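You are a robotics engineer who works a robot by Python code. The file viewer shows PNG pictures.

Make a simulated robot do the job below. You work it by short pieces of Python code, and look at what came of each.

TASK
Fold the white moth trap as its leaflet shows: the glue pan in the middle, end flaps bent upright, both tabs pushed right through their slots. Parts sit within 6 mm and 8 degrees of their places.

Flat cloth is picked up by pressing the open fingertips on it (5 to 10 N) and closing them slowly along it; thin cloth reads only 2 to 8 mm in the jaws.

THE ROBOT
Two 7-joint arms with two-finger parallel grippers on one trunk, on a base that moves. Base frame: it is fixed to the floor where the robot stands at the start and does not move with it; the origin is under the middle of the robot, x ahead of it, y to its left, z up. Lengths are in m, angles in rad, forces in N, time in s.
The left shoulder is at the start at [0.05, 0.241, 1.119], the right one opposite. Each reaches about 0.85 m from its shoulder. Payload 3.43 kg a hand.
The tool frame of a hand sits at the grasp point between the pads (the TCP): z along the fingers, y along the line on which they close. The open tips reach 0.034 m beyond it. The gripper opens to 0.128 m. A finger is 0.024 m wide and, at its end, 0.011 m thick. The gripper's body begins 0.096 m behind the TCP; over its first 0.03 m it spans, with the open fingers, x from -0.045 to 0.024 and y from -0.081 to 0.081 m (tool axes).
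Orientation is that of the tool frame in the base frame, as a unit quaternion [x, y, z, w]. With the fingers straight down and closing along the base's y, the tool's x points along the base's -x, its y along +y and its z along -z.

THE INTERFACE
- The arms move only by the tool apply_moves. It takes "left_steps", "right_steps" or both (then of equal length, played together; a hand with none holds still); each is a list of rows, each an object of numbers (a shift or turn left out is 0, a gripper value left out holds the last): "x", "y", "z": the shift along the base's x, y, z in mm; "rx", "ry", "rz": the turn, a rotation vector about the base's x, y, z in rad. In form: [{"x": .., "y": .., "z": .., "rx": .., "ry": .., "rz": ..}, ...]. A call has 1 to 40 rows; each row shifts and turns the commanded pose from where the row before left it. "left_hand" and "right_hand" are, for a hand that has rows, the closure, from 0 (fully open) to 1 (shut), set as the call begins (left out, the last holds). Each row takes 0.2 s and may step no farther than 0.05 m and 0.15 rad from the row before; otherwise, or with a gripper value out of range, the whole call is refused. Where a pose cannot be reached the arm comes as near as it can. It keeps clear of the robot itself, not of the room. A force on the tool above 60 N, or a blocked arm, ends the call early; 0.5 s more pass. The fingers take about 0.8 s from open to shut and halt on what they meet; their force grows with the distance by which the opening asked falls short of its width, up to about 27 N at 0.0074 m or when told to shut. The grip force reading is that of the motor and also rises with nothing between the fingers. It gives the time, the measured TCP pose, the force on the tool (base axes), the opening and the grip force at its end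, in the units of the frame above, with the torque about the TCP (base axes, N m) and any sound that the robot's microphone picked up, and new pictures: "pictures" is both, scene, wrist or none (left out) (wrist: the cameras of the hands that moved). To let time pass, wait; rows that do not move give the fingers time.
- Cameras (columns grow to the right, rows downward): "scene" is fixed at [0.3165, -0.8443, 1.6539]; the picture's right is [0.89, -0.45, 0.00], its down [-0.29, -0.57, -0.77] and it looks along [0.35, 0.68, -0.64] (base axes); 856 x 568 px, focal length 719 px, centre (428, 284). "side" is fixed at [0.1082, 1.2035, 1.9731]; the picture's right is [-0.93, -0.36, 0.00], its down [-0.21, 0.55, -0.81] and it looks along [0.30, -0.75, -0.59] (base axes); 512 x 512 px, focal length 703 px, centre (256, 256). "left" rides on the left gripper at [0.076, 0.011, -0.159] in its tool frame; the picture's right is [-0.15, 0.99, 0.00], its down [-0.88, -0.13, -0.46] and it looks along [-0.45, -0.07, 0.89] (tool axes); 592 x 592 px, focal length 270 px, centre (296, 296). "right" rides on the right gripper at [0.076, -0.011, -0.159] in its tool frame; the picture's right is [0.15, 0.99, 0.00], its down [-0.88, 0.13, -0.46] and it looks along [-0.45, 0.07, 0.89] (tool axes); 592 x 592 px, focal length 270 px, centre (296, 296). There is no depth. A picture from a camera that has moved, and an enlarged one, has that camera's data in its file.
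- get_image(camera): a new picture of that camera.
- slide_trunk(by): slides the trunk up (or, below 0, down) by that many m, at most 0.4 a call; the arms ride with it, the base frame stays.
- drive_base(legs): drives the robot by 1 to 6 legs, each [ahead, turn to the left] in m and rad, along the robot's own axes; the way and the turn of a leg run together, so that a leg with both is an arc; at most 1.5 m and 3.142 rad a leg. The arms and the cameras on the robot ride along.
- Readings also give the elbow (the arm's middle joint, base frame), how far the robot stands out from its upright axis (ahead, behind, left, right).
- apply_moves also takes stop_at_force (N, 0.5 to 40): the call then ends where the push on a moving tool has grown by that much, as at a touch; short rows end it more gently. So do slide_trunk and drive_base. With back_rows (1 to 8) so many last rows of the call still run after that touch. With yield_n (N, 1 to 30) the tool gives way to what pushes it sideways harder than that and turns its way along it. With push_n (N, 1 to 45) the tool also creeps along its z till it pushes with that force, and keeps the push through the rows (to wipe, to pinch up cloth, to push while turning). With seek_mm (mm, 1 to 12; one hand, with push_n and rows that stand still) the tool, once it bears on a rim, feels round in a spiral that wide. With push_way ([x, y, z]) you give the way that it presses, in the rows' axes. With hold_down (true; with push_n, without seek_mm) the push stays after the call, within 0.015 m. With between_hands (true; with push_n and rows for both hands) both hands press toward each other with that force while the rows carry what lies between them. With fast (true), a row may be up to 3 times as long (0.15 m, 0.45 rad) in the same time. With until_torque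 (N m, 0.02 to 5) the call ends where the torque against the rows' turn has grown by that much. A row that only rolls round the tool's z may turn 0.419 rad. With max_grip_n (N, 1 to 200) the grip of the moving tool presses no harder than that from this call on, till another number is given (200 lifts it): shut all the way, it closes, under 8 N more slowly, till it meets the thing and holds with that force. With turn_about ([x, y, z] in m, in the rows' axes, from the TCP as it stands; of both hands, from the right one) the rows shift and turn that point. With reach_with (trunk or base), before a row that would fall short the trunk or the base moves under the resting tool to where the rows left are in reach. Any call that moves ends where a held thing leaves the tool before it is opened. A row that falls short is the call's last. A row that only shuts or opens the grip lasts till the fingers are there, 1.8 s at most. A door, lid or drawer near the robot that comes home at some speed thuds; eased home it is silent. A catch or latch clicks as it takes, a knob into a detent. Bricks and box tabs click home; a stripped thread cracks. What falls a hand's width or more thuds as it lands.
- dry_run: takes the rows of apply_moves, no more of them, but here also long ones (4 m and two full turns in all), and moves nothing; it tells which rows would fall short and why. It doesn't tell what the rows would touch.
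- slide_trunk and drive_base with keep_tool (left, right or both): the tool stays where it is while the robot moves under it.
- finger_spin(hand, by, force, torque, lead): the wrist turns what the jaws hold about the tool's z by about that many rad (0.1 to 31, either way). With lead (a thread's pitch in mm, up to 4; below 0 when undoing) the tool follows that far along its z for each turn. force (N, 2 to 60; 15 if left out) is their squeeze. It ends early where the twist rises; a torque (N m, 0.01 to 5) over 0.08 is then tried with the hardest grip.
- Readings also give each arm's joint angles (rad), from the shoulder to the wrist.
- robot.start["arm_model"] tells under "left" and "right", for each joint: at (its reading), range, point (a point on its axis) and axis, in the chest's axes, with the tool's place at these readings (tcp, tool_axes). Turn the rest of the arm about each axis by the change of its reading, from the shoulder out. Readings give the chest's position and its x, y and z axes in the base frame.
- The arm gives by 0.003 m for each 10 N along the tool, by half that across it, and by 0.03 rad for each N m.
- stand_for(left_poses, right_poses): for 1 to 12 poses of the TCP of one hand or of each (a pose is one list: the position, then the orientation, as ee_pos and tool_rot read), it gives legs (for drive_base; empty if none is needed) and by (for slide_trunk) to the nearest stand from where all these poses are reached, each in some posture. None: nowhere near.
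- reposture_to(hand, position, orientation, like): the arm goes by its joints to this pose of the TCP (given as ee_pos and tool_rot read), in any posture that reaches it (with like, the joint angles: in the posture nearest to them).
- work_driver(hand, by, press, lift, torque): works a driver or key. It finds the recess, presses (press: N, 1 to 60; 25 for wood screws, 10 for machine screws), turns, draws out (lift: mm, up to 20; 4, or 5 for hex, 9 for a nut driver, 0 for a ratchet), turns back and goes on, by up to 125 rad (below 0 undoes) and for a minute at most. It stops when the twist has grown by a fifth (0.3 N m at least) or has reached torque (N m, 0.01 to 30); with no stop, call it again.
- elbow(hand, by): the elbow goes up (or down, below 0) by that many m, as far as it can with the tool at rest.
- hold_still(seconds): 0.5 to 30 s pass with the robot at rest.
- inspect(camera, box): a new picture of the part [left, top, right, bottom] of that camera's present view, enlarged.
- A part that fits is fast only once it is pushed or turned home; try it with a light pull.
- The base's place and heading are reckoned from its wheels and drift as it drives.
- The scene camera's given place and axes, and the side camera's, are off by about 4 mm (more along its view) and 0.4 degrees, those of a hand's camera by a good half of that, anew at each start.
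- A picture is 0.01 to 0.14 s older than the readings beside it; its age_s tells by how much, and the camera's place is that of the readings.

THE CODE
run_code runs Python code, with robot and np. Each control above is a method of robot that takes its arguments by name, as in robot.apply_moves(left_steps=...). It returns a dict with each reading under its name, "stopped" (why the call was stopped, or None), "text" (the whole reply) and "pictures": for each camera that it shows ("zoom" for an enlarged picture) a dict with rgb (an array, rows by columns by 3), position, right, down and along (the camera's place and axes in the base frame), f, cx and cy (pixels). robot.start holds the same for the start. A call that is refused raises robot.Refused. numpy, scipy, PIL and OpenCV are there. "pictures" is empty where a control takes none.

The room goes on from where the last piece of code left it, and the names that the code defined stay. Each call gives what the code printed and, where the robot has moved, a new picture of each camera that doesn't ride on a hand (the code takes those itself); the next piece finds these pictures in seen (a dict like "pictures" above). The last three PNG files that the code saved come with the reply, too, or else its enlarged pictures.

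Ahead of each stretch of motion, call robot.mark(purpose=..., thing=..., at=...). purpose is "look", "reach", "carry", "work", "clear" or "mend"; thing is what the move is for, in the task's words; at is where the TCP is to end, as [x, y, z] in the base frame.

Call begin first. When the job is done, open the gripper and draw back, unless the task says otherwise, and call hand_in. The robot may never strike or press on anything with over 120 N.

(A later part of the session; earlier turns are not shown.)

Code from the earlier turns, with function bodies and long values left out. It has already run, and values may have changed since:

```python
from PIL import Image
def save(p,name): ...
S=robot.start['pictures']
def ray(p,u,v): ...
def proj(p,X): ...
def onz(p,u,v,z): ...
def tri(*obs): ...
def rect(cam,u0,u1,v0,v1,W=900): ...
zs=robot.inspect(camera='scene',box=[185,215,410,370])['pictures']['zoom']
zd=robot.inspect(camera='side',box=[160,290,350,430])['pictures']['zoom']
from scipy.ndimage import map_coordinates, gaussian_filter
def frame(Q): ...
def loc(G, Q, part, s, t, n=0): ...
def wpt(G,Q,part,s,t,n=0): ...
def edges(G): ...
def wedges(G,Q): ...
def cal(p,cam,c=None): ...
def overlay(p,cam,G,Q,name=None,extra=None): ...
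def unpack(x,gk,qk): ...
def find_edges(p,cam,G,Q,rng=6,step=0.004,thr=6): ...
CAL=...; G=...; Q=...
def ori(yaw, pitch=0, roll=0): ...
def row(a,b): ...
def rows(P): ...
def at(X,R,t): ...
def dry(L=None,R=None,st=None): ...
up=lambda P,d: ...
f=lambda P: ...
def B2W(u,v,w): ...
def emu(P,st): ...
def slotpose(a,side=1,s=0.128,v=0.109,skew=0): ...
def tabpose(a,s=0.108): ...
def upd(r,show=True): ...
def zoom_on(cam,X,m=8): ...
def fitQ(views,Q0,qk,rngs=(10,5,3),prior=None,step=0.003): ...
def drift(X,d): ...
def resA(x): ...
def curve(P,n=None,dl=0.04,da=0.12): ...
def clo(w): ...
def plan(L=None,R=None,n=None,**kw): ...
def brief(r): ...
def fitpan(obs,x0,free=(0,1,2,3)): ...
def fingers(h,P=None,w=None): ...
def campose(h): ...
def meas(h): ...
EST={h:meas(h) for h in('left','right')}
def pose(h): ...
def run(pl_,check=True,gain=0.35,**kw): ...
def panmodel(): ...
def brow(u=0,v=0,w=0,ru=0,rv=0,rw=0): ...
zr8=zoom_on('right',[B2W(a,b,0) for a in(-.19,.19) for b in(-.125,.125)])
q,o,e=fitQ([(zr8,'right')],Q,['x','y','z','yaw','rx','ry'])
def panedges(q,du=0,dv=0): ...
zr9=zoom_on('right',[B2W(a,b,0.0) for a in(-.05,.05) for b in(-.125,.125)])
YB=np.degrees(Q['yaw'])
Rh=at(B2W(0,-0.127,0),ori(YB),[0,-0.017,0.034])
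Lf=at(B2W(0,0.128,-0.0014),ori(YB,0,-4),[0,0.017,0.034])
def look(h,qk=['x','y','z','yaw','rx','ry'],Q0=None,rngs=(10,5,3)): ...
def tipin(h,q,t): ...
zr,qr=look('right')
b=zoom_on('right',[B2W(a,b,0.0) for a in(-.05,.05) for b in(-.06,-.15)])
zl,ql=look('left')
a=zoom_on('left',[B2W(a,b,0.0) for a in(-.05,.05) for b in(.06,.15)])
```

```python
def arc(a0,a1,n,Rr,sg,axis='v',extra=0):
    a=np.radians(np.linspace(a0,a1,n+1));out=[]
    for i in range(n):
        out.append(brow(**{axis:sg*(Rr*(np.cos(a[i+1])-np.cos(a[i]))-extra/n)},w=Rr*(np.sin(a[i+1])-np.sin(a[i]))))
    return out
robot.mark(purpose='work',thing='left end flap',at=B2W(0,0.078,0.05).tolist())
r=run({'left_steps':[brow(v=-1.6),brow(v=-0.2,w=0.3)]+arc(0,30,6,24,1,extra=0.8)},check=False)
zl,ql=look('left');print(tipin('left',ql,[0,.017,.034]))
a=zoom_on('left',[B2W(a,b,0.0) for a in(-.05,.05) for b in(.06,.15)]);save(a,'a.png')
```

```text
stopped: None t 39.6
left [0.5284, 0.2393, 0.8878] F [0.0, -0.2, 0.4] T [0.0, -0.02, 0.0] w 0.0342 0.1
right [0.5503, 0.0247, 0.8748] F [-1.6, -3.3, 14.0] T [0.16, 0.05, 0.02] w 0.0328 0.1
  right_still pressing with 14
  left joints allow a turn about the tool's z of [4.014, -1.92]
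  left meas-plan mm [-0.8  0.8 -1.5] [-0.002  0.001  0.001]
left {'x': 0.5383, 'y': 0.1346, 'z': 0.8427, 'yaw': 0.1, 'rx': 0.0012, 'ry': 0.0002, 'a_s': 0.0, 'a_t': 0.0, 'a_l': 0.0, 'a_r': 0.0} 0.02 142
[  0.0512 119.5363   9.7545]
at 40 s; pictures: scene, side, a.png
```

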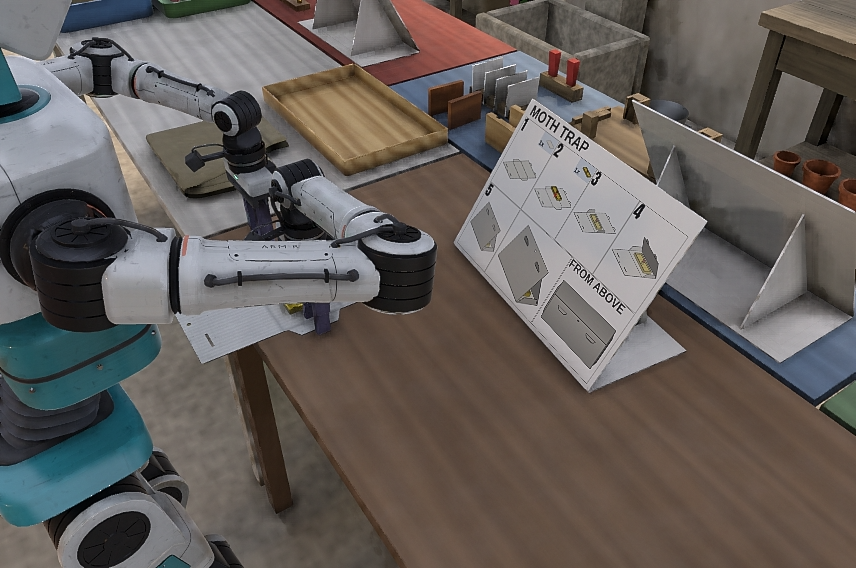

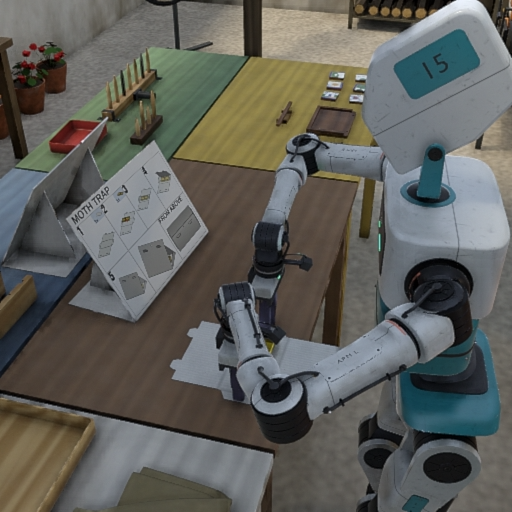

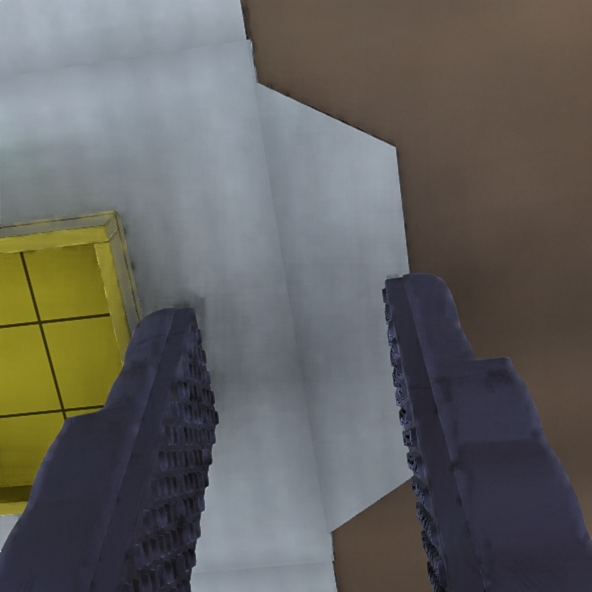

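```python
zl,ql=look('left',['x','y','z','yaw','rx','ry','a_l','a_s','a_t'])
zr,qr2=look('right',['x','y','z','yaw','rx','ry'])
z1b=robot.inspect(camera='scene',box=[185,215,410,370])['pictures']['zoom']
zdb=robot.inspect(camera='side',box=[160,290,350,430])['pictures']['zoom']
Qw=dict(Q,x=0.5351,y=0.1335,z=0.8407,yaw=0.0979)
for v in([(zs,'scene')],[(z1b,'scene')],[(zd,'side')],[(zdb,'side')]):
    q,o,e=fitQ(v,Qw,['x','y','yaw'],(5,3));print([round(q[k],5) for k in('x','y','yaw')],e)
a=zoom_on('left',[B2W(a,b,0.0) for a in(-.05,.05) for b in(-.1,.15)]);overlay(a,'left',G,ql,'a.png',panedges(ql))
b=zoom_on('right',[B2W(a,b,0.01) for a in(-.05,.05) for b in(.06,.15)]);save(b,'b.png')
c=zoom_on('scene',[B2W(a,b,0.01) for a in(-.04,.04) for b in(-.09,-.14)]);save(c,'c.png')
```

```text
left {'x': 0.5383, 'y': 0.1346, 'z': 0.8426, 'yaw': 0.1001, 'rx': 0.0001, 'ry': -0.0009, 'a_s': 0.0029, 'a_t': -0.0021, 'a_l': 0.0205, 'a_r': 0.0} 0.03 145
right {'x': 0.5382, 'y': 0.1355, 'z': 0.8425, 'yaw': 0.0991, 'rx': 0.0005, 'ry': -0.0004, 'a_s': 0.0, 'a_t': 0.0, 'a_l': 0.0, 'a_r': 0.0} 0.0 71
[np.float64(0.53514), np.float64(0.13353), np.float64(0.09806)] 0.008951495344973182
[np.float64(0.5355), np.float64(0.1345), np.float64(0.09798)] 0.200098250924294
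[np.float64(0.53513), np.float64(0.13342), np.float64(0.09772)] 0.013042191321278537
[np.float64(0.53551), np.float64(0.13443), np.float64(0.09868)] 0.051369411674652955
at 40 s; pictures: a.png, b.png, c.png
```

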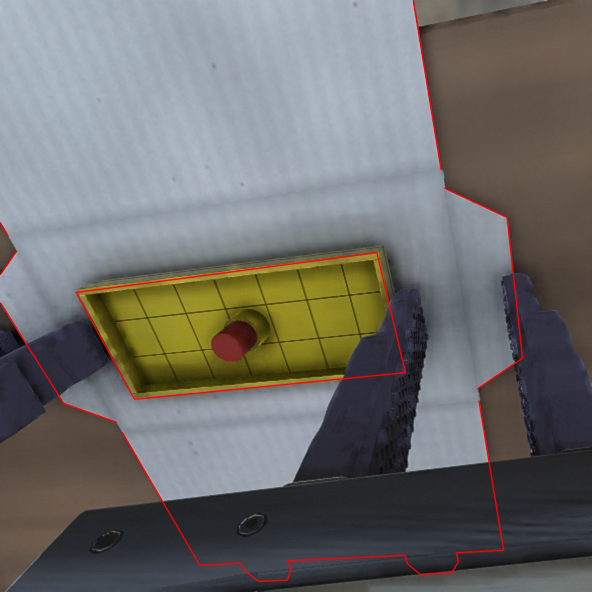

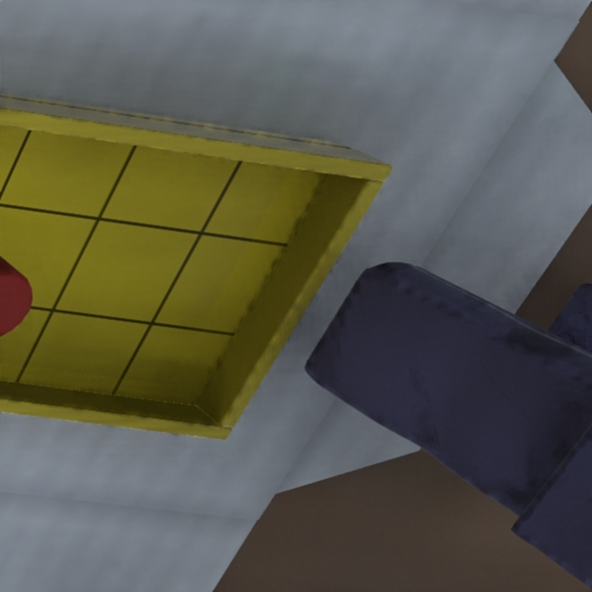

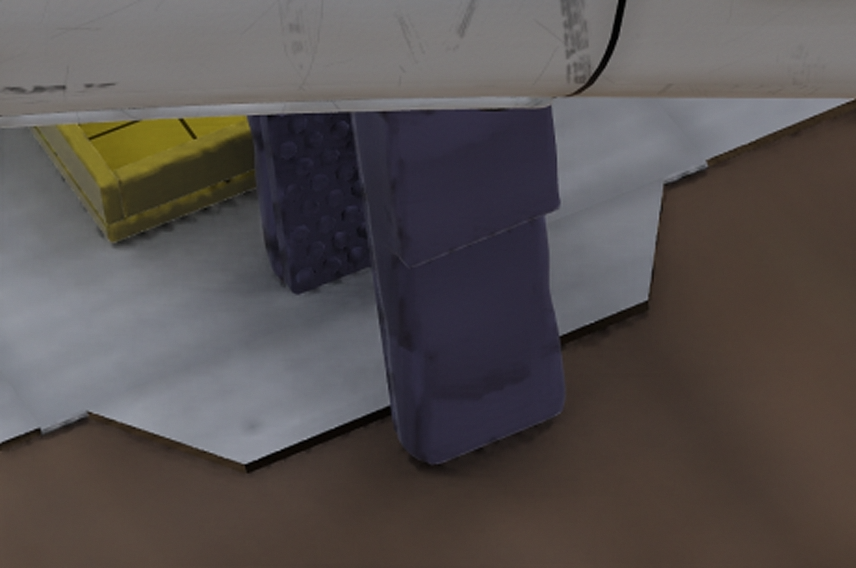

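```python
Q.update(x=0.5384,y=0.1354,yaw=0.0988,z=0.8426);YB=np.degrees(Q['yaw']);C=B2W(0,0,0)
robot.mark(purpose='mend',thing='left end flap',at=(Lf[0]-[0,0.004,0]).tolist())
r=run({'left_steps':[brow(v=3.5,w=-1.5),brow(v=3,w=-3),brow(v=0.5,w=-3.5)]+[brow(w=-1)]*9},check=False,stop_at_force=3)
r=run({'left_steps':[brow(v=-1,w=-0.4),brow(v=-1.5),brow(v=-1.5),brow(v=-1),brow(),brow()]},check=False)
zl,ql=look('left',['x','y','z','yaw','rx','ry','a_l']);print(tipin('left',ql,[0,.017,.034]))
a=zoom_on('left',[B2W(a,b,0.0) for a in(-.05,.05) for b in(.06,.15)]);save(a,'a.png')
c=zoom_on('side',[B2W(a,b,0.01) for a in(-.05,.05) for b in(.09,.14)]);save(c,'c.png')
```

```text
stopped: stopped in row 10 (left hand): the force on the tool changed by as much as was asked; the commanded pose now lies on the row's line, as far along as the tool got t 42.1
left [0.528, 0.2464, 0.8751] F [0.1, -1.3, 1.4] T [-0.01, -0.01, -0.02] w 0.0343 0.1
right [0.5503, 0.0248, 0.8748] F [-1.3, -2.7, 13.3] T [0.16, 0.07, 0.09] w 0.0333 0.0
  right_still pressing with 14
  left joints allow a turn about the tool's z of [4.014, -1.92]
  stopped in row 10 (left hand) the force on the tool changed by as much as was asked; the commanded pose now lies on the row's line, as far along as the tool got
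  left meas-plan mm [0.2 1.1 3.8] [-0.001  0.001  0.001]
stopped: None t 43.3
left [0.5294, 0.2436, 0.8756] F [0.0, 6.2, 1.5] T [0.25, 0.05, 0.0] w 0.0351 2.9
right [0.5503, 0.025, 0.8748] F [-1.2, -4.1, 14.2] T [0.18, 0.07, 0.03] w 0.0331 0.1
  left_mean force [-0.43, 5.81, 2.22]
  right_mean force [-0.81, -3.68, 14.14]
  right_still pressing with 14
  left joints allow a turn about the tool's z of [4.014, -1.92]
  left meas-plan mm [0.2 2.  0.6] [0.013 0.003 0.001]
left {'x': 0.5393, 'y': 0.1349, 'z': 0.8425, 'yaw': 0.0993, 'rx': -0.0028, 'ry': -0.0012, 'a_s': 0.0, 'a_t': 0.0, 'a_l': 0.0184, 'a_r': 0.0} 0.05 112
[  0.1332 124.3819  -1.417 ]
at 43 s; pictures: scene, side, a.png, c.png
```

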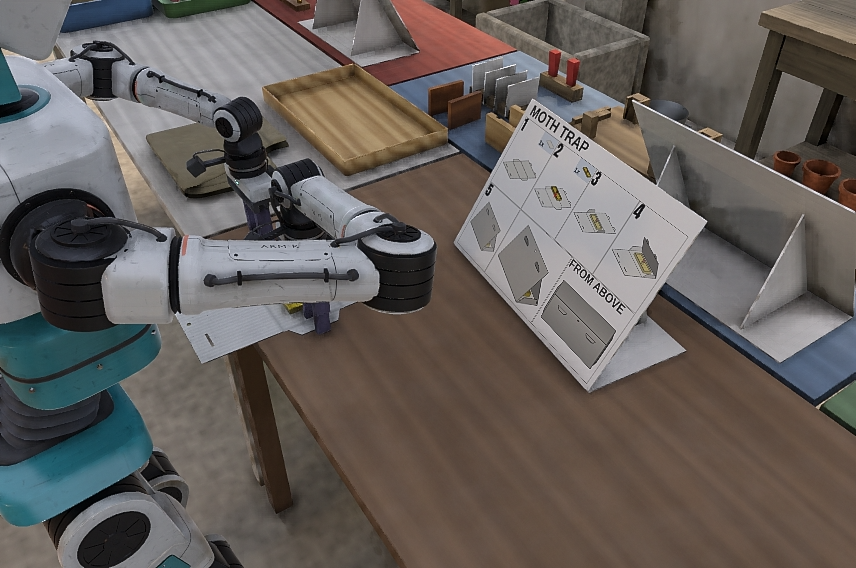

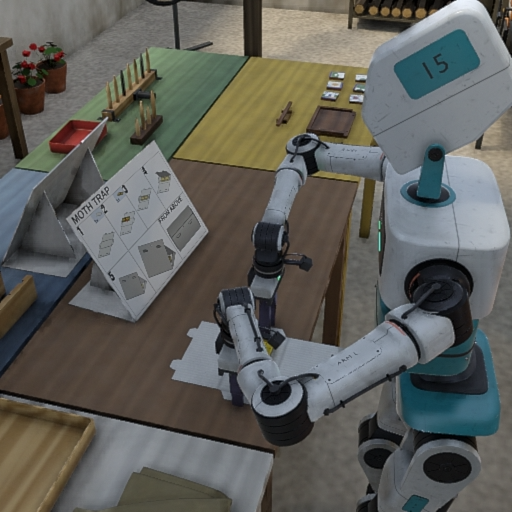

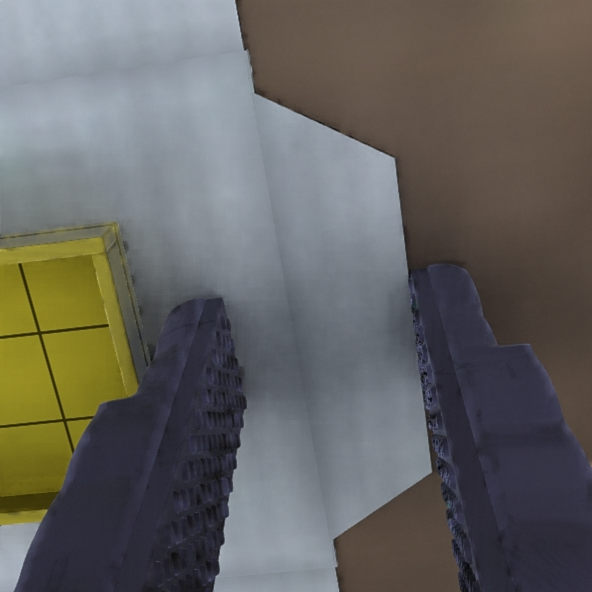

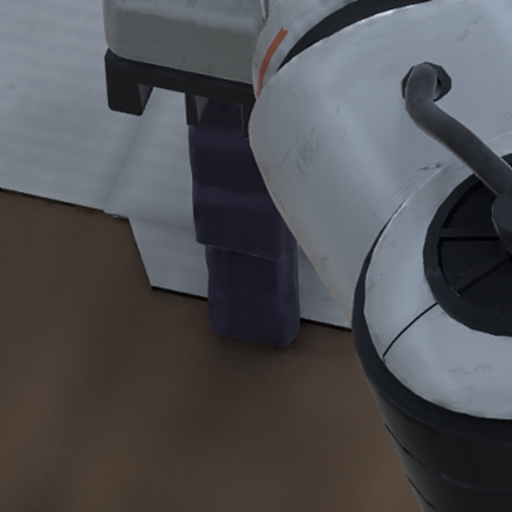

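```python
def corner(h,t): return [float(v) for v in pose(h)[1].apply(t)]
robot.mark(purpose='work',thing='left end flap',at=B2W(0,0.1,0.05).tolist())
d=np.radians
r=run({'left_steps':[brow(v=-0.1,w=0.7,ru=-d(3))]*4+[brow()]*2},check=False,turn_about=corner('left',[0,.017,.033]),gain=0)
def lookL():
    global zl,ql
    zl,ql=look('left',['x','y','z','yaw','rx','ry','a_l'],ql);print(tipin('left',ql,[0,.017,.034]))
    a=zoom_on('left',[B2W(a,b,0.0) for a in(-.05,.05) for b in(.06,.15)]);overlay(a,'left',G,ql,'a.png')
    c=zoom_on('side',[B2W(a,b,0.01) for a in(-.05,.05) for b in(.09,.14)]);save(c,'c.png')
lookL()
```

```text
stopped: None t 44.6
left [0.5287, 0.2466, 0.8807] F [0.6, 0.8, 2.4] T [0.04, 0.02, 0.01] w 0.0342 0.1
right [0.5503, 0.0249, 0.8748] F [-1.1, -3.8, 13.6] T [0.21, 0.07, 0.02] w 0.033 0.1
  left_mean force [-0.96, 0.31, 0.6]
  right_mean force [-1.1, -2.98, 13.78]
  right_still pressing with 14
  left joints allow a turn about the tool's z of [3.84, -2.094]
  left meas-plan mm [0.1 4.6 2.8] [-0.001 -0.001 -0.003]
left {'x': 0.5401, 'y': 0.1356, 'z': 0.8427, 'yaw': 0.101, 'rx': -0.0002, 'ry': -0.0011, 'a_s': 0.0, 'a_t': 0.0, 'a_l': 0.0074, 'a_r': 0.0} 0.03 190
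[ -0.2572 118.6951   0.8343]
at 45 s; pictures: scene, side, a.png, c.png
```

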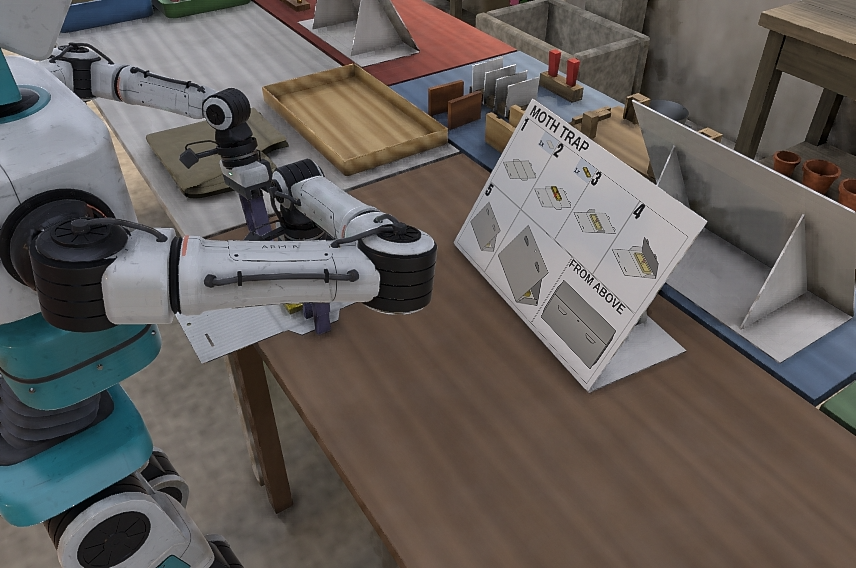

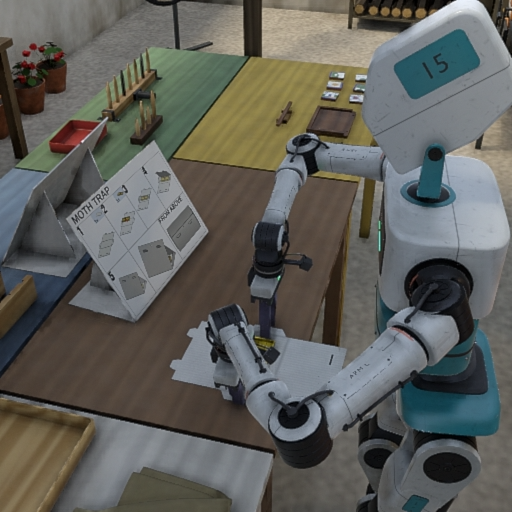

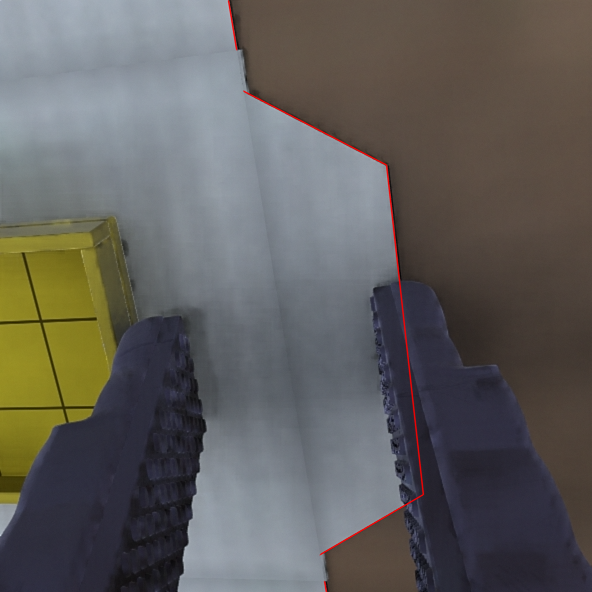

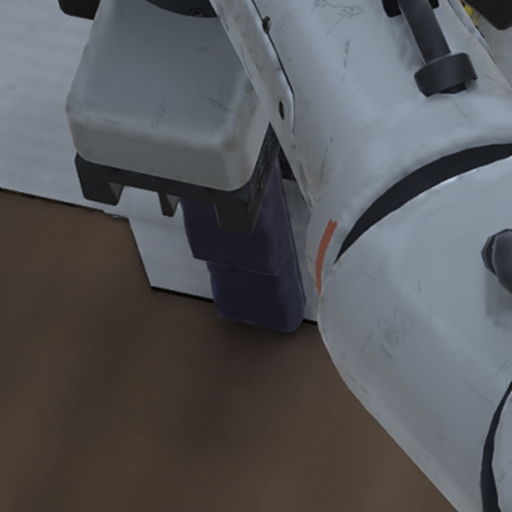

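```python
EST['left']=meas('left');EST['right']=meas('right')
z=robot.get_image(camera='left')['pictures']['left'];save(z,'a.png');pl=z
Lu=at(B2W(-0.015,0.130,0.007),ori(YB,0,-45),[0,0.017,0.034])
for yaw,pit,u,v in[(0,-20,-0.16,-0.06),(0,-12,-0.15,-0.065),(30,-10,-0.15,-0.06),(0,0,-0.14,-0.065)]:
    Rs=at(B2W(u,v,0),ori(YB+yaw,pit),[-0.012,0,0.034]);print(yaw,pit,u)
    dry(L=[Lu]*3,R=[up(pose('right'),0.02),up(Rs,0.01),up(Rs,-0.02)])
```

```text
0 -20 -0.16
every row is in reach
0 -12 -0.15
every row is in reach
30 -10 -0.15
every row is in reach
0 0 -0.14
right hand would fall short: row 2, 3 (row 2: the arm would meet the robot's body; short by 0.006 m and 0.0 rad; the last pose is in reach with the trunk moved by -0.3 m; with reach_with the robot looks for a place from which the rows are in reach)
at 45 s; pictures: scene, side, a.png
```

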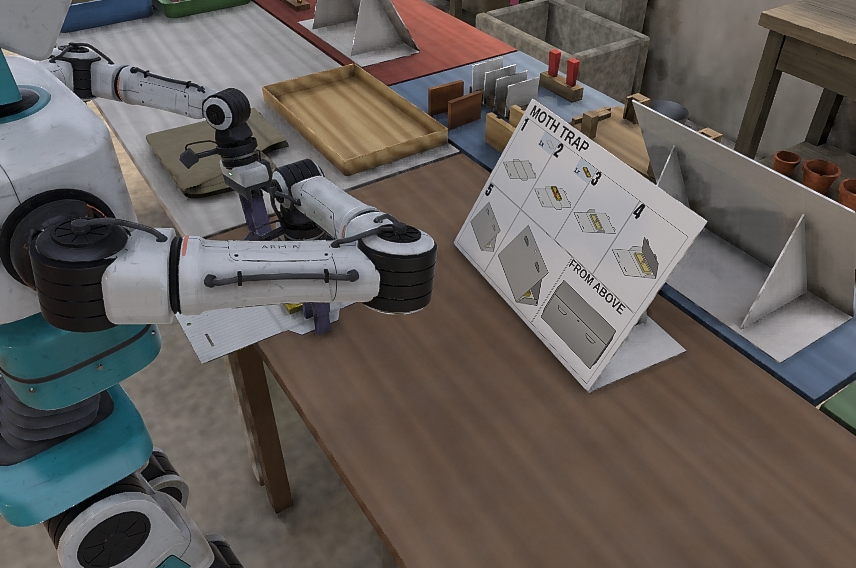

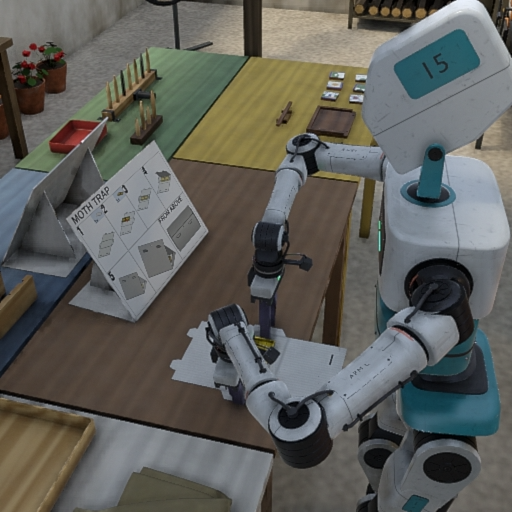

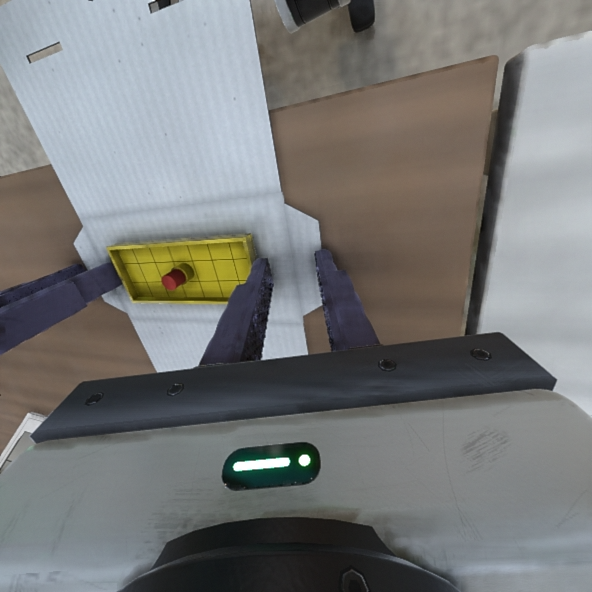

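```python
Rs=at(B2W(-0.153,-0.06,0),ori(YB,-18),[-0.012,0,0.034])
Lu=at(B2W(-0.012,0.131,0.0075),ori(YB,0,-45),[0,0.017,0.034])
robot.mark(purpose='work',thing='overhang of the moth trap, to tip the flaps up',at=up(Rs,-0.008)[0].tolist())
p,R=pose('right')
r=run(plan(L=[at(B2W(-0.002,0.123,0.008),ori(YB,0,-21),[0,0.017,0.034]),Lu],R=[(p+[0,0,0.016],R),(p*0.5+Rs[0]*0.5+[0,0,0.022],ori(YB,-9)),up(Rs,0.005)],n=10))
r=run({'right_steps':[brow(w=-3)]*2+[brow(w=-2,u=0.2)]*4},check=False)
def look2(Q0,qk,hs=('left','right'),rngs=(12,6,3)):
    out={}
    for h in hs: out[h]=look(h,qk,Q0,rngs)
    return out
a=zoom_on('scene',wedges(G,Q),15);save(a,'a.png');b=zoom_on('side',wedges(G,Q),15);save(b,'b.png');c=robot.get_image(camera='left')['pictures']['left'];save(c,'c.png')
```

```text
stopped: None t 47.8
left [0.5115, 0.2766, 0.886] F [1.1, -0.9, 0.1] T [-0.02, 0.02, 0.03] w 0.0342 0.1
right [0.3917, 0.0609, 0.8796] F [-0.7, 0.0, 0.4] T [0.03, -0.05, 0.03] w 0.0336 0.0
  left joints allow a turn about the tool's z of [3.316, -2.793]
  right joints allow a turn about the tool's z of [4.189, -1.571]
  left meas-plan mm [-1.5  0.5 -0.1] [-0.008 -0.     0.001]
  right meas-plan mm [-0.  -0.1 -3.1] [-0.007 -0.001 -0.001]
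stopped: None t 49.3
left [0.512, 0.2766, 0.886] F [1.0, -0.5, -0.2] T [-0.01, -0.01, -0.01] w 0.0342 0.2
right [0.3917, 0.0625, 0.8652] F [-1.5, 1.0, 0.8] T [0.0, 0.07, -0.01] w 0.0339 0.6
  right joints allow a turn about the tool's z of [4.363, -1.571]
  right meas-plan mm [ 0.1  1.3 -2.6] [-0.002 -0.001  0.001]
at 49 s; pictures: scene, side, a.png, b.png, c.png
```

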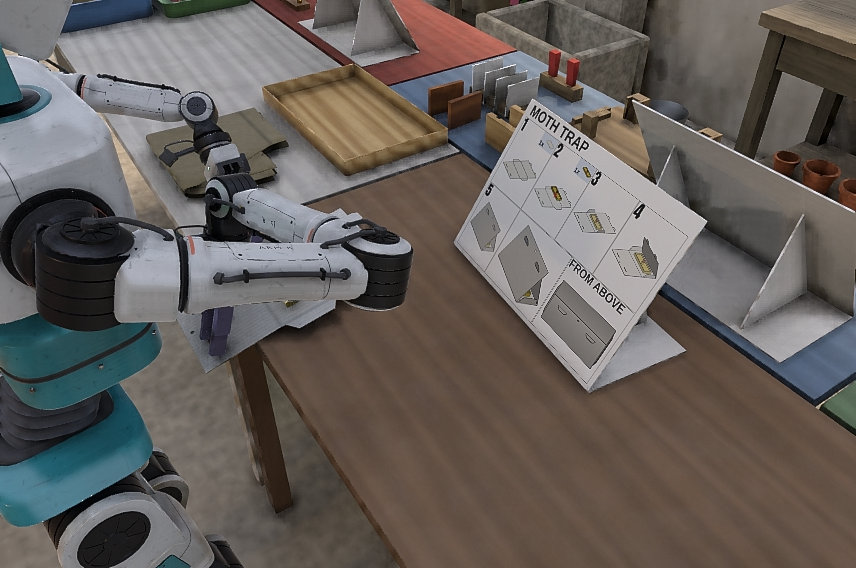

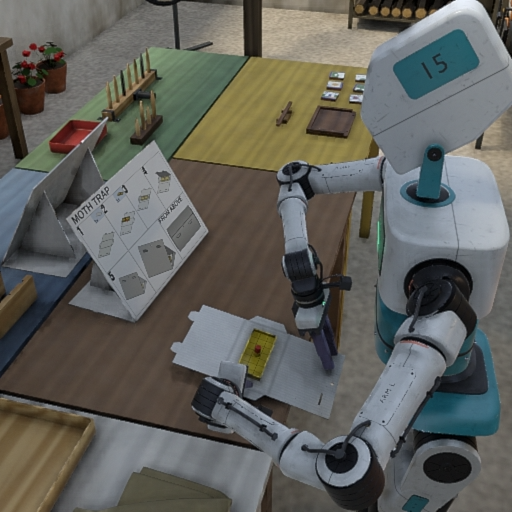

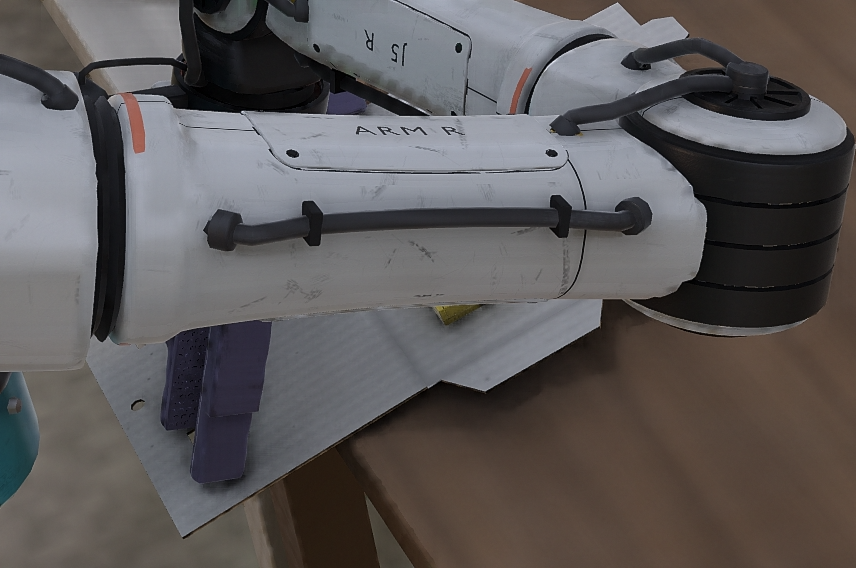

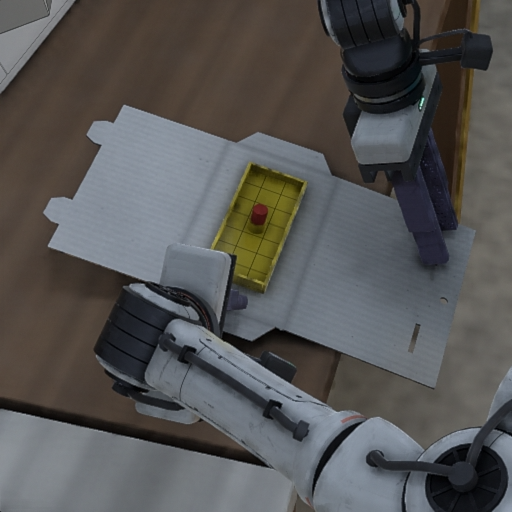

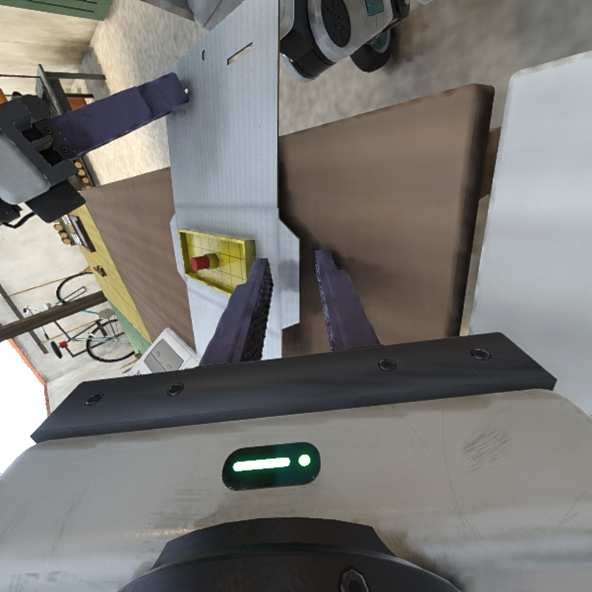

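```python
for k in('scene','side'):
    A=np.array([S[k]['right'],S[k]['down'],S[k]['along']]);CAL[k]=CAL[k]+np.r_[A@[0.0029,0.0009,0.0019],0,0,0]
def tipped(Q,th):
    th=np.radians(th);X=B2W(-0.103+0.103*np.cos(th),0,0.103*np.sin(th));return dict(Q,x=X[0],y=X[1],z=X[2],ry=-th)
def show(q): return {k:round(float(v),4) if k in'xyz' else round(float(np.degrees(v)),1) for k,v in q.items()}
q,o,e=fitQ([(a,'scene'),(b,'side')],tipped(Q,12),['x','y','z','yaw','rx','ry','a_s','a_t'],(14,8,5,3));print(show(q),e)
overlay(b,'side',G,q,'b.png',panedges(q))
c=zoom_on('left',[B2W(a_,b_,0.02) for a_ in(-.07,.07) for b_ in(-.08,.15)]);overlay(c,'left',G,q,'c.png',panedges(q))
def inB(X): 
    Rq,pq=frame(Q);return 1000*Rq.T@(np.array(X)-pq)
print(inB(wpt(G,q,'l',0.024,-0.033)),inB(wpt(G,q,'l',0.024,0.033)),tipin('left',Q,[0,.017,.034]),tipin('left',Q,[0,-.017,.034]));qt=q
```

```text
{'x': 0.5356, 'y': 0.1354, 'z': 0.8646, 'yaw': 5.7, 'rx': 0.0, 'ry': -11.1, 'a_s': -2.8, 'a_t': 0.0, 'a_l': 0.0, 'a_r': 0.0} 0.06218514313852584
[-35.3197 124.519   15.7227] [ 29.4439 124.5734  28.4375] [-13.0012 131.3      7.5451] [-12.9698 107.4592  31.7859]
at 49 s; pictures: b.png, c.png
```

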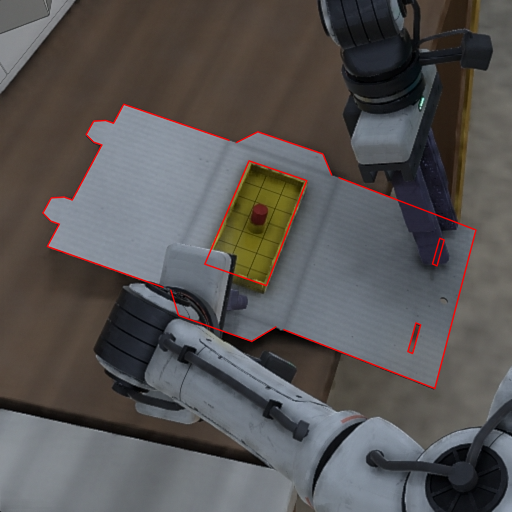

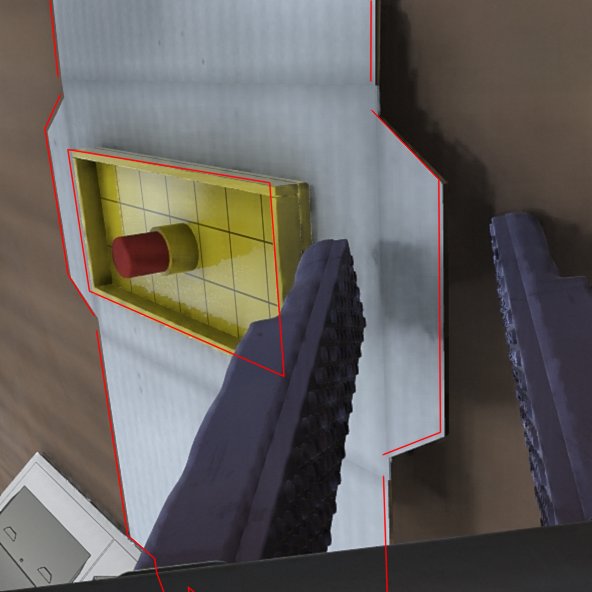

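```python
robot.mark(purpose='reach',thing='left end flap',at=(pose('left')[0]+[0.013,-0.014,0]).tolist())
r=run({'left_steps':[brow(4,-3),brow(5,-5),brow(3,-5),brow(0.5,-2.5)]},check=False)
Rh=at(B2W(-0.047,-0.02,0),ori(YB),[0,0,0.034])
robot.mark(purpose='reach',thing='middle panel of the moth trap',at=Rh[0].tolist())
p,R=pose('right')
P1=[(p+[0,0,0.003*i],R) for i in range(5)]
P2=curve([P1[-1],(p+[0.008,0,0.03],R),up(Rh,0.019)],n=8)
r=run({'right_steps':rows(P1+P2[1:])})
def allviews(X,m=12,cs=('scene','side','left','right')):
    return [(zoom_on(c,X,m),c) for c in cs]
b=zoom_on('side',wedges(G,Q),15)
q,o,e=fitQ([(b,'side')],dict(Q,z=Q['z']+0.009,rx=0.075),['x','y','z','yaw','rx','ry'],(10,5,3));print(show(q),e)
zr,qr=look('right',Q0=q);print(tipin('right',qr,[0,.017,.034]))
overlay(b,'side',G,q,'b.png',panedges(q));overlay(zr,'right',G,qr,'a.png',panedges(qr))
c=zoom_on('left',[B2W(a_,b_,0.02) for a_ in(-.07,.07) for b_ in(-.08,.15)]);save(c,'c.png')
```

```text
stopped: None t 50.6
left [0.5243, 0.2635, 0.8855] F [-0.9, 0.3, 0.0] T [-0.02, 0.04, 0.05] w 0.0342 0.1
right [0.3918, 0.0623, 0.8653] F [-0.6, 0.6, 0.6] T [0.01, 0.04, -0.01] w 0.0339 0.1
  left joints allow a turn about the tool's z of [3.316, -2.793]
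  left meas-plan mm [-1.8  1.6 -0.4] [-0.005 -0.     0.001]
stopped: None t 53.5
left [0.5246, 0.2634, 0.8855] F [0.4, 0.4, -0.8] T [0.0, 0.01, 0.02] w 0.0343 0.3
right [0.4951, 0.1111, 0.8921] F [-0.1, -0.5, 0.1] T [0.02, 0.05, -0.02] w 0.034 0.2
  right joints allow a turn about the tool's z of [4.538, -1.571]
  right meas-plan mm [ 0.8  0.2 -2.5] [-0.004  0.002  0.001]
{'x': 0.5382, 'y': 0.1344, 'z': 0.8498, 'yaw': 5.7, 'rx': 3.6, 'ry': -0.5, 'a_s': 0.0, 'a_t': 0.0, 'a_l': 0.0, 'a_r': 0.0} 0.2381613538157974
right {'x': 0.5386, 'y': 0.1343, 'z': 0.8522, 'yaw': 0.0987, 'rx': 0.0624, 'ry': -0.0224, 'a_s': 0.0, 'a_t': 0.0, 'a_l': 0.0, 'a_r': 0.0} 0.25 269
[-46.2942  -1.4568   7.9266]
at 53 s; pictures: scene, side, b.png, a.png, c.png
```

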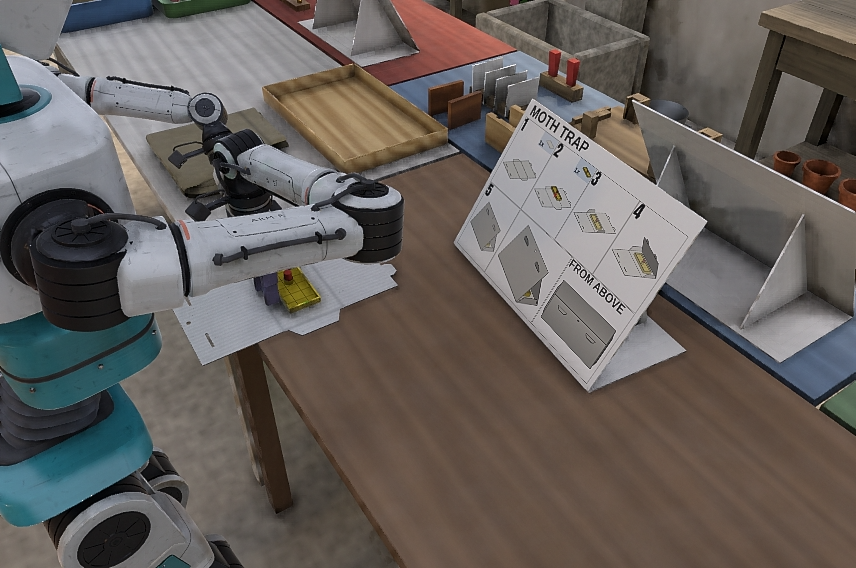

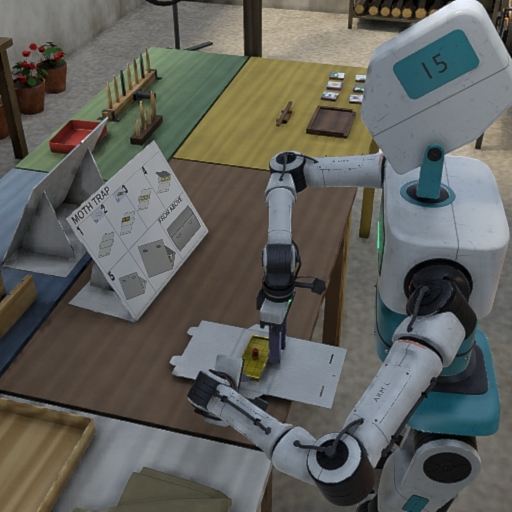

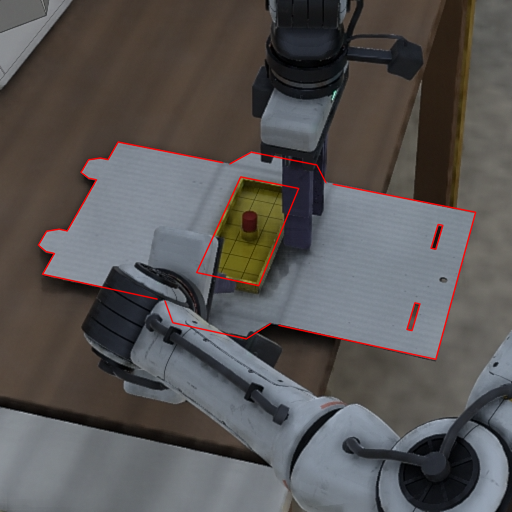

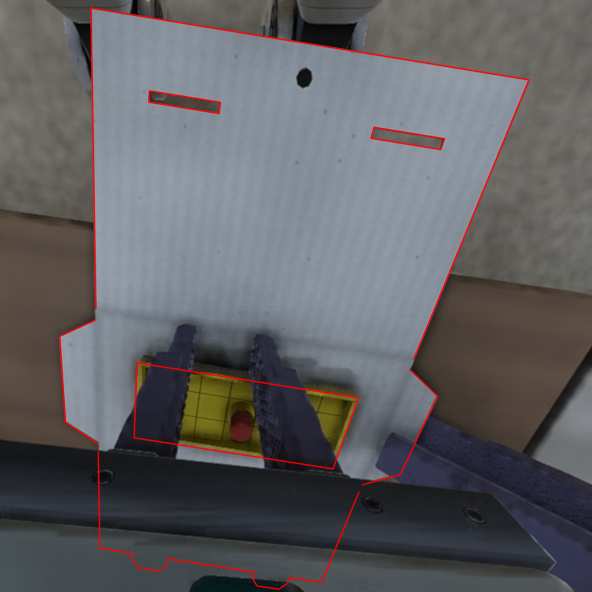

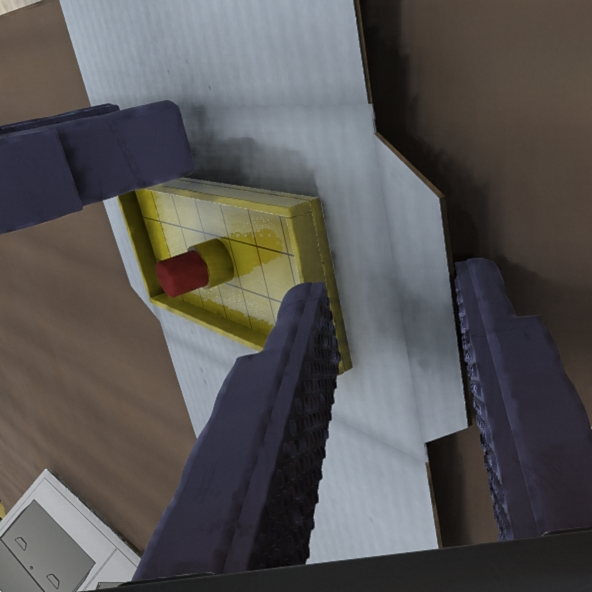

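```python
robot.mark(purpose='work',thing='left end flap',at=Rh[0].tolist())
r=run({'right_steps':[brow(w=-3.5),brow(w=-3.5),brow(w=-2.5),brow(w=-2.5),brow(w=-2),brow(w=-2)],'left_steps':[brow(),brow()]+[brow(v=-1.2)]*4},check=False)
r=run({'right_steps':[brow()]*4},check=False,push_n=16,hold_down=True)
zl,ql=look('left',['x','y','z','yaw','rx','ry'],dict(Q,a_l=0.7),(8,5,3))
def flapangle(p,cam,q,f,lo=0,hi=140):
    g=gaussian_filter(p['rgb'].astype(float),(1,1,0));gm=np.sqrt((np.gradient(g,axis=0)**2+np.gradient(g,axis=1)**2).sum(2))**0.5
    pc=cal(p,cam);A=np.arange(lo,hi,0.25);sc_=[]
    idx=[i for i,e in enumerate(edges(G)) if e[0]==f];t=np.linspace(0.05,0.95,30)[:,None]
    for a in A:
        E=wedges(G,dict(q,**{'a_'+f:np.radians(a)}))[idx];P=proj(pc,np.concatenate([e[0]+(e[1]-e[0])*t for e in E]))-0.5
        sc_.append(map_coordinates(gm,[P[:,1],P[:,0]],order=1).mean())
    sc_=np.array(sc_);pk_=[i for i in range(1,len(A)-1) if sc_[i]>=sc_[i-1] and sc_[i]>=sc_[i+1]];pk_.sort(key=lambda i:-sc_[i])
    return [(float(A[i]),round(float(sc_[i]),2)) for i in pk_[:3]]
c=zoom_on('left',[B2W(a_,b_,0.02) for a_ in(-.06,.06) for b_ in(.04,.14)]);fa=flapangle(c,'left',ql,'l');print(fa);ql['a_l']=np.radians(fa[0][0])
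Image.fromarray(np.hstack([c['rgb'],overlay(c,'left',G,ql)])).save('c.png');print(tipin('left',ql,[0,.017,.034]))
```

```text
stopped: None t 55.0
left [0.5258, 0.2587, 0.8856] F [-0.1, 1.4, -1.4] T [0.03, 0.0, -0.02] w 0.0345 0.5
right [0.4946, 0.1115, 0.8772] F [1.1, -1.0, 2.8] T [0.02, -0.05, 0.01] w 0.0333 0.0
  left joints allow a turn about the tool's z of [3.316, -2.793]
  right joints allow a turn about the tool's z of [4.538, -1.571]
  right meas-plan mm [ 0.5  0.5 -1.2] [-0.002 -0.003 -0.001]
  left meas-plan mm [-0.5  0.6  0.1] [-0.003 -0.001 -0.002]
stopped: None t 56.0
left [0.5254, 0.2586, 0.8857] F [1.1, -0.1, -0.8] T [0.02, -0.01, -0.01] w 0.0344 0.3
right [0.494, 0.1127, 0.8752] F [0.0, -4.0, 17.9] T [-0.03, 0.05, 0.02] w 0.0332 0.1
  left_mean force [0.3, 1.12, -1.87]
  right_mean force [0.17, -3.01, 11.96]
  right_still pressing with 16
  right joints allow a turn about the tool's z of [4.538, -1.571]
  right meas-plan mm [-0.4  0.9 -2.4] [0.002 0.    0.001]
left {'x': 0.5387, 'y': 0.1344, 'z': 0.8428, 'yaw': 0.0996, 'rx': -0.0031, 'ry': 0.0005, 'a_s': 0.0, 'a_t': 0.0, 'a_l': 0.7, 'a_r': 0.0} 0.24 246
[(39.25, 6.58), (34.25, 4.13), (45.0, 3.07)]
[ -0.9462 113.2856   7.4651]
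at 56 s; pictures: scene, side, c.png
```

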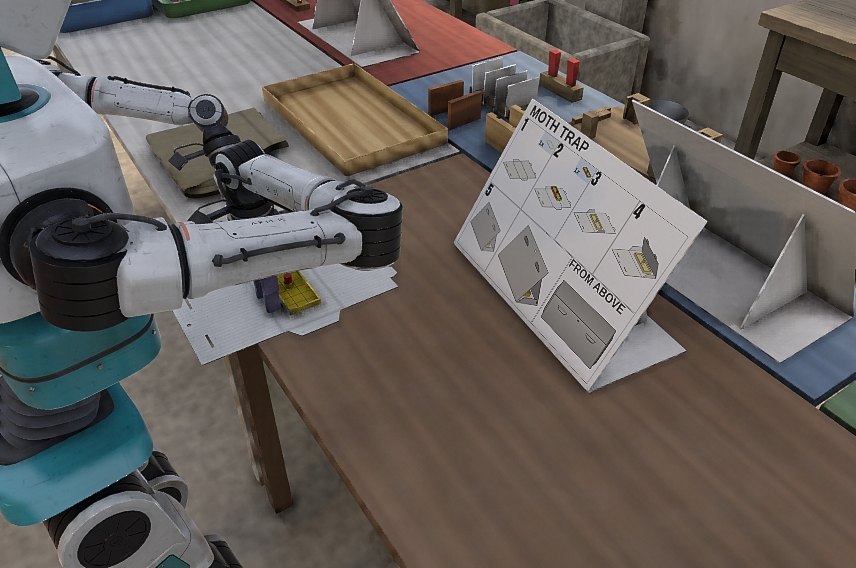

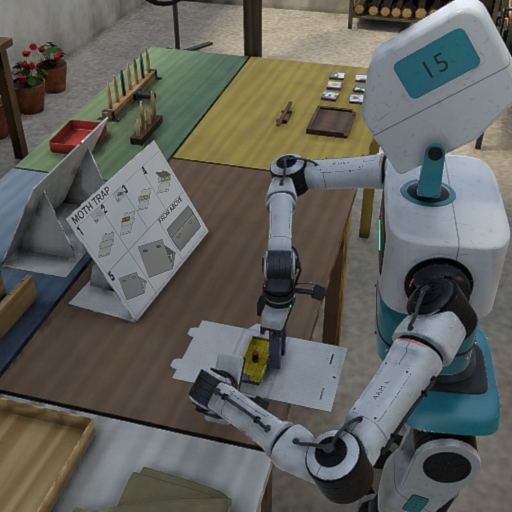

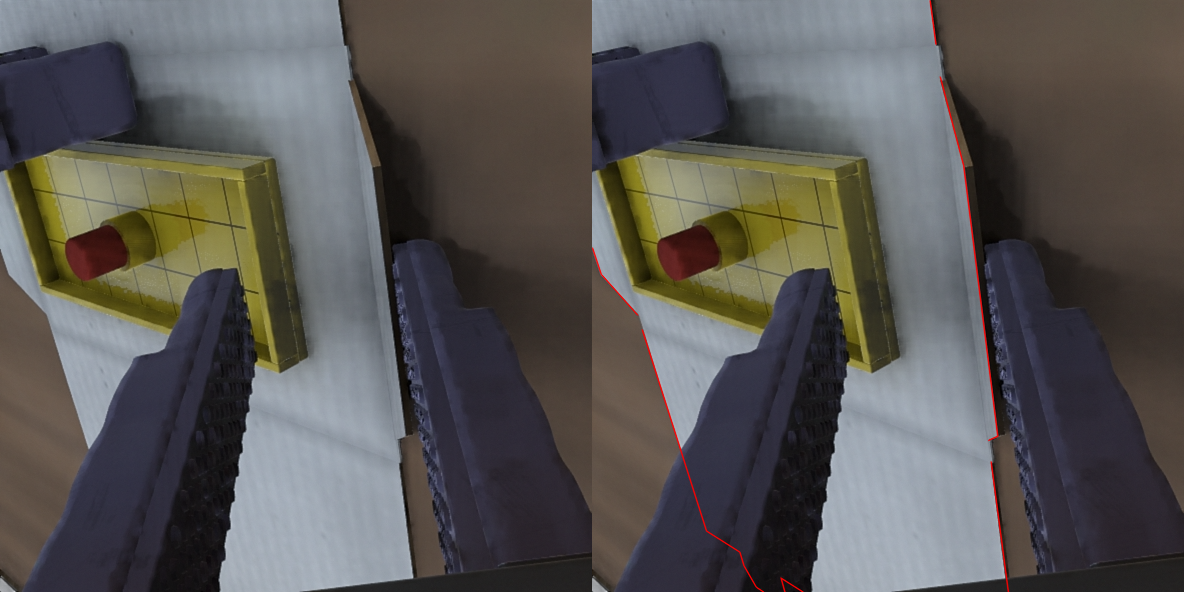

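```python
def flaprows(sg,start,a0,a1,n,s0=15.3,s1=17):
    P=[np.array(start,float)]
    for i,a in enumerate(np.radians(np.linspace(a0,a1,n+1))[1:]):
        s=min(s1,s0+0.7*(i+1));P.append(np.array([s*np.cos(a)+2*np.sin(a),s*np.sin(a)-2*np.cos(a)]))
    return [brow(v=sg*(b[0]-a[0]),w=b[1]-a[1]) for a,b in zip(P[:-1],P[1:])]
def lookflap(h,name,guess=1.6):
    f=h[0];sg=1 if f=='l' else -1
    z,q=look(h,['x','y','z','yaw','rx','ry'],dict(Q,**{'a_'+f:guess}),(6,4,3))
    c=zoom_on(h,[B2W(a_,sg*b_,0.02) for a_ in(-.06,.06) for b_ in(.04,.14)]);fa=flapangle(c,h,q,f,20);print(fa,tipin(h,q,[0,sg*.017,.034]));q['a_'+f]=np.radians(fa[0][0])
    Image.fromarray(np.hstack([c['rgb'],overlay(c,h,G,q)])).save(name);return c,q
r=run({'left_steps':flaprows(1,[13.3,7.5],39,99,7)+[brow()]*2},check=False)
c1,q1=lookflap('left','a.png')
r=run({'left_steps':[brow(v=3),brow(v=3),brow(v=3)]},check=False)
c2,q2=lookflap('left','b.png')
```

```text
stopped: None t 57.9
left [0.5262, 0.2459, 0.8949] F [0.1, 1.7, -0.3] T [0.11, -0.04, -0.02] w 0.0344 0.6
right [0.4941, 0.1128, 0.8752] F [-0.3, -2.9, 17.0] T [-0.01, 0.1, -0.02] w 0.0332 0.1
  left_mean force [0.62, 1.69, -0.58]
  right_mean force [0.11, -3.71, 17.0]
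  right_still pressing with 16
  left joints allow a turn about the tool's z of [3.316, -3.142]
  left meas-plan mm [-0.4  1.  -0.5] [-0.    -0.003  0.002]
left {'x': 0.5392, 'y': 0.1342, 'z': 0.8421, 'yaw': 0.0983, 'rx': -0.0019, 'ry': -0.0006, 'a_s': 0.0, 'a_t': 0.0, 'a_l': 1.6, 'a_r': 0.0} 0.22 196
[(94.25, 4.5), (90.25, 3.43), (49.5, 2.26)] [-1.6257 99.8508 17.2378]
stopped: None t 59.5
left [0.5275, 0.2532, 0.8946] F [-0.5, 1.1, -0.2] T [0.02, -0.02, 0.02] w 0.0342 0.3
right [0.494, 0.1128, 0.8752] F [-0.4, -3.8, 16.3] T [-0.03, 0.11, -0.01] w 0.0332 0.0
  right_still pressing with 16
  left joints allow a turn about the tool's z of [3.316, -2.793]
  left meas-plan mm [ 1.1 -0.3  0.3] [-0.002 -0.     0.001]
left {'x': 0.5388, 'y': 0.1344, 'z': 0.8437, 'yaw': 0.099, 'rx': -0.002, 'ry': -0.0022, 'a_s': 0.0, 'a_t': 0.0, 'a_l': 1.6, 'a_r': 0.0} 0.2 206
[(70.0, 5.65), (65.25, 3.66), (61.25, 3.52)] [ -0.0285 107.4856  16.3154]
at 60 s; pictures: scene, side, a.png, b.png
```

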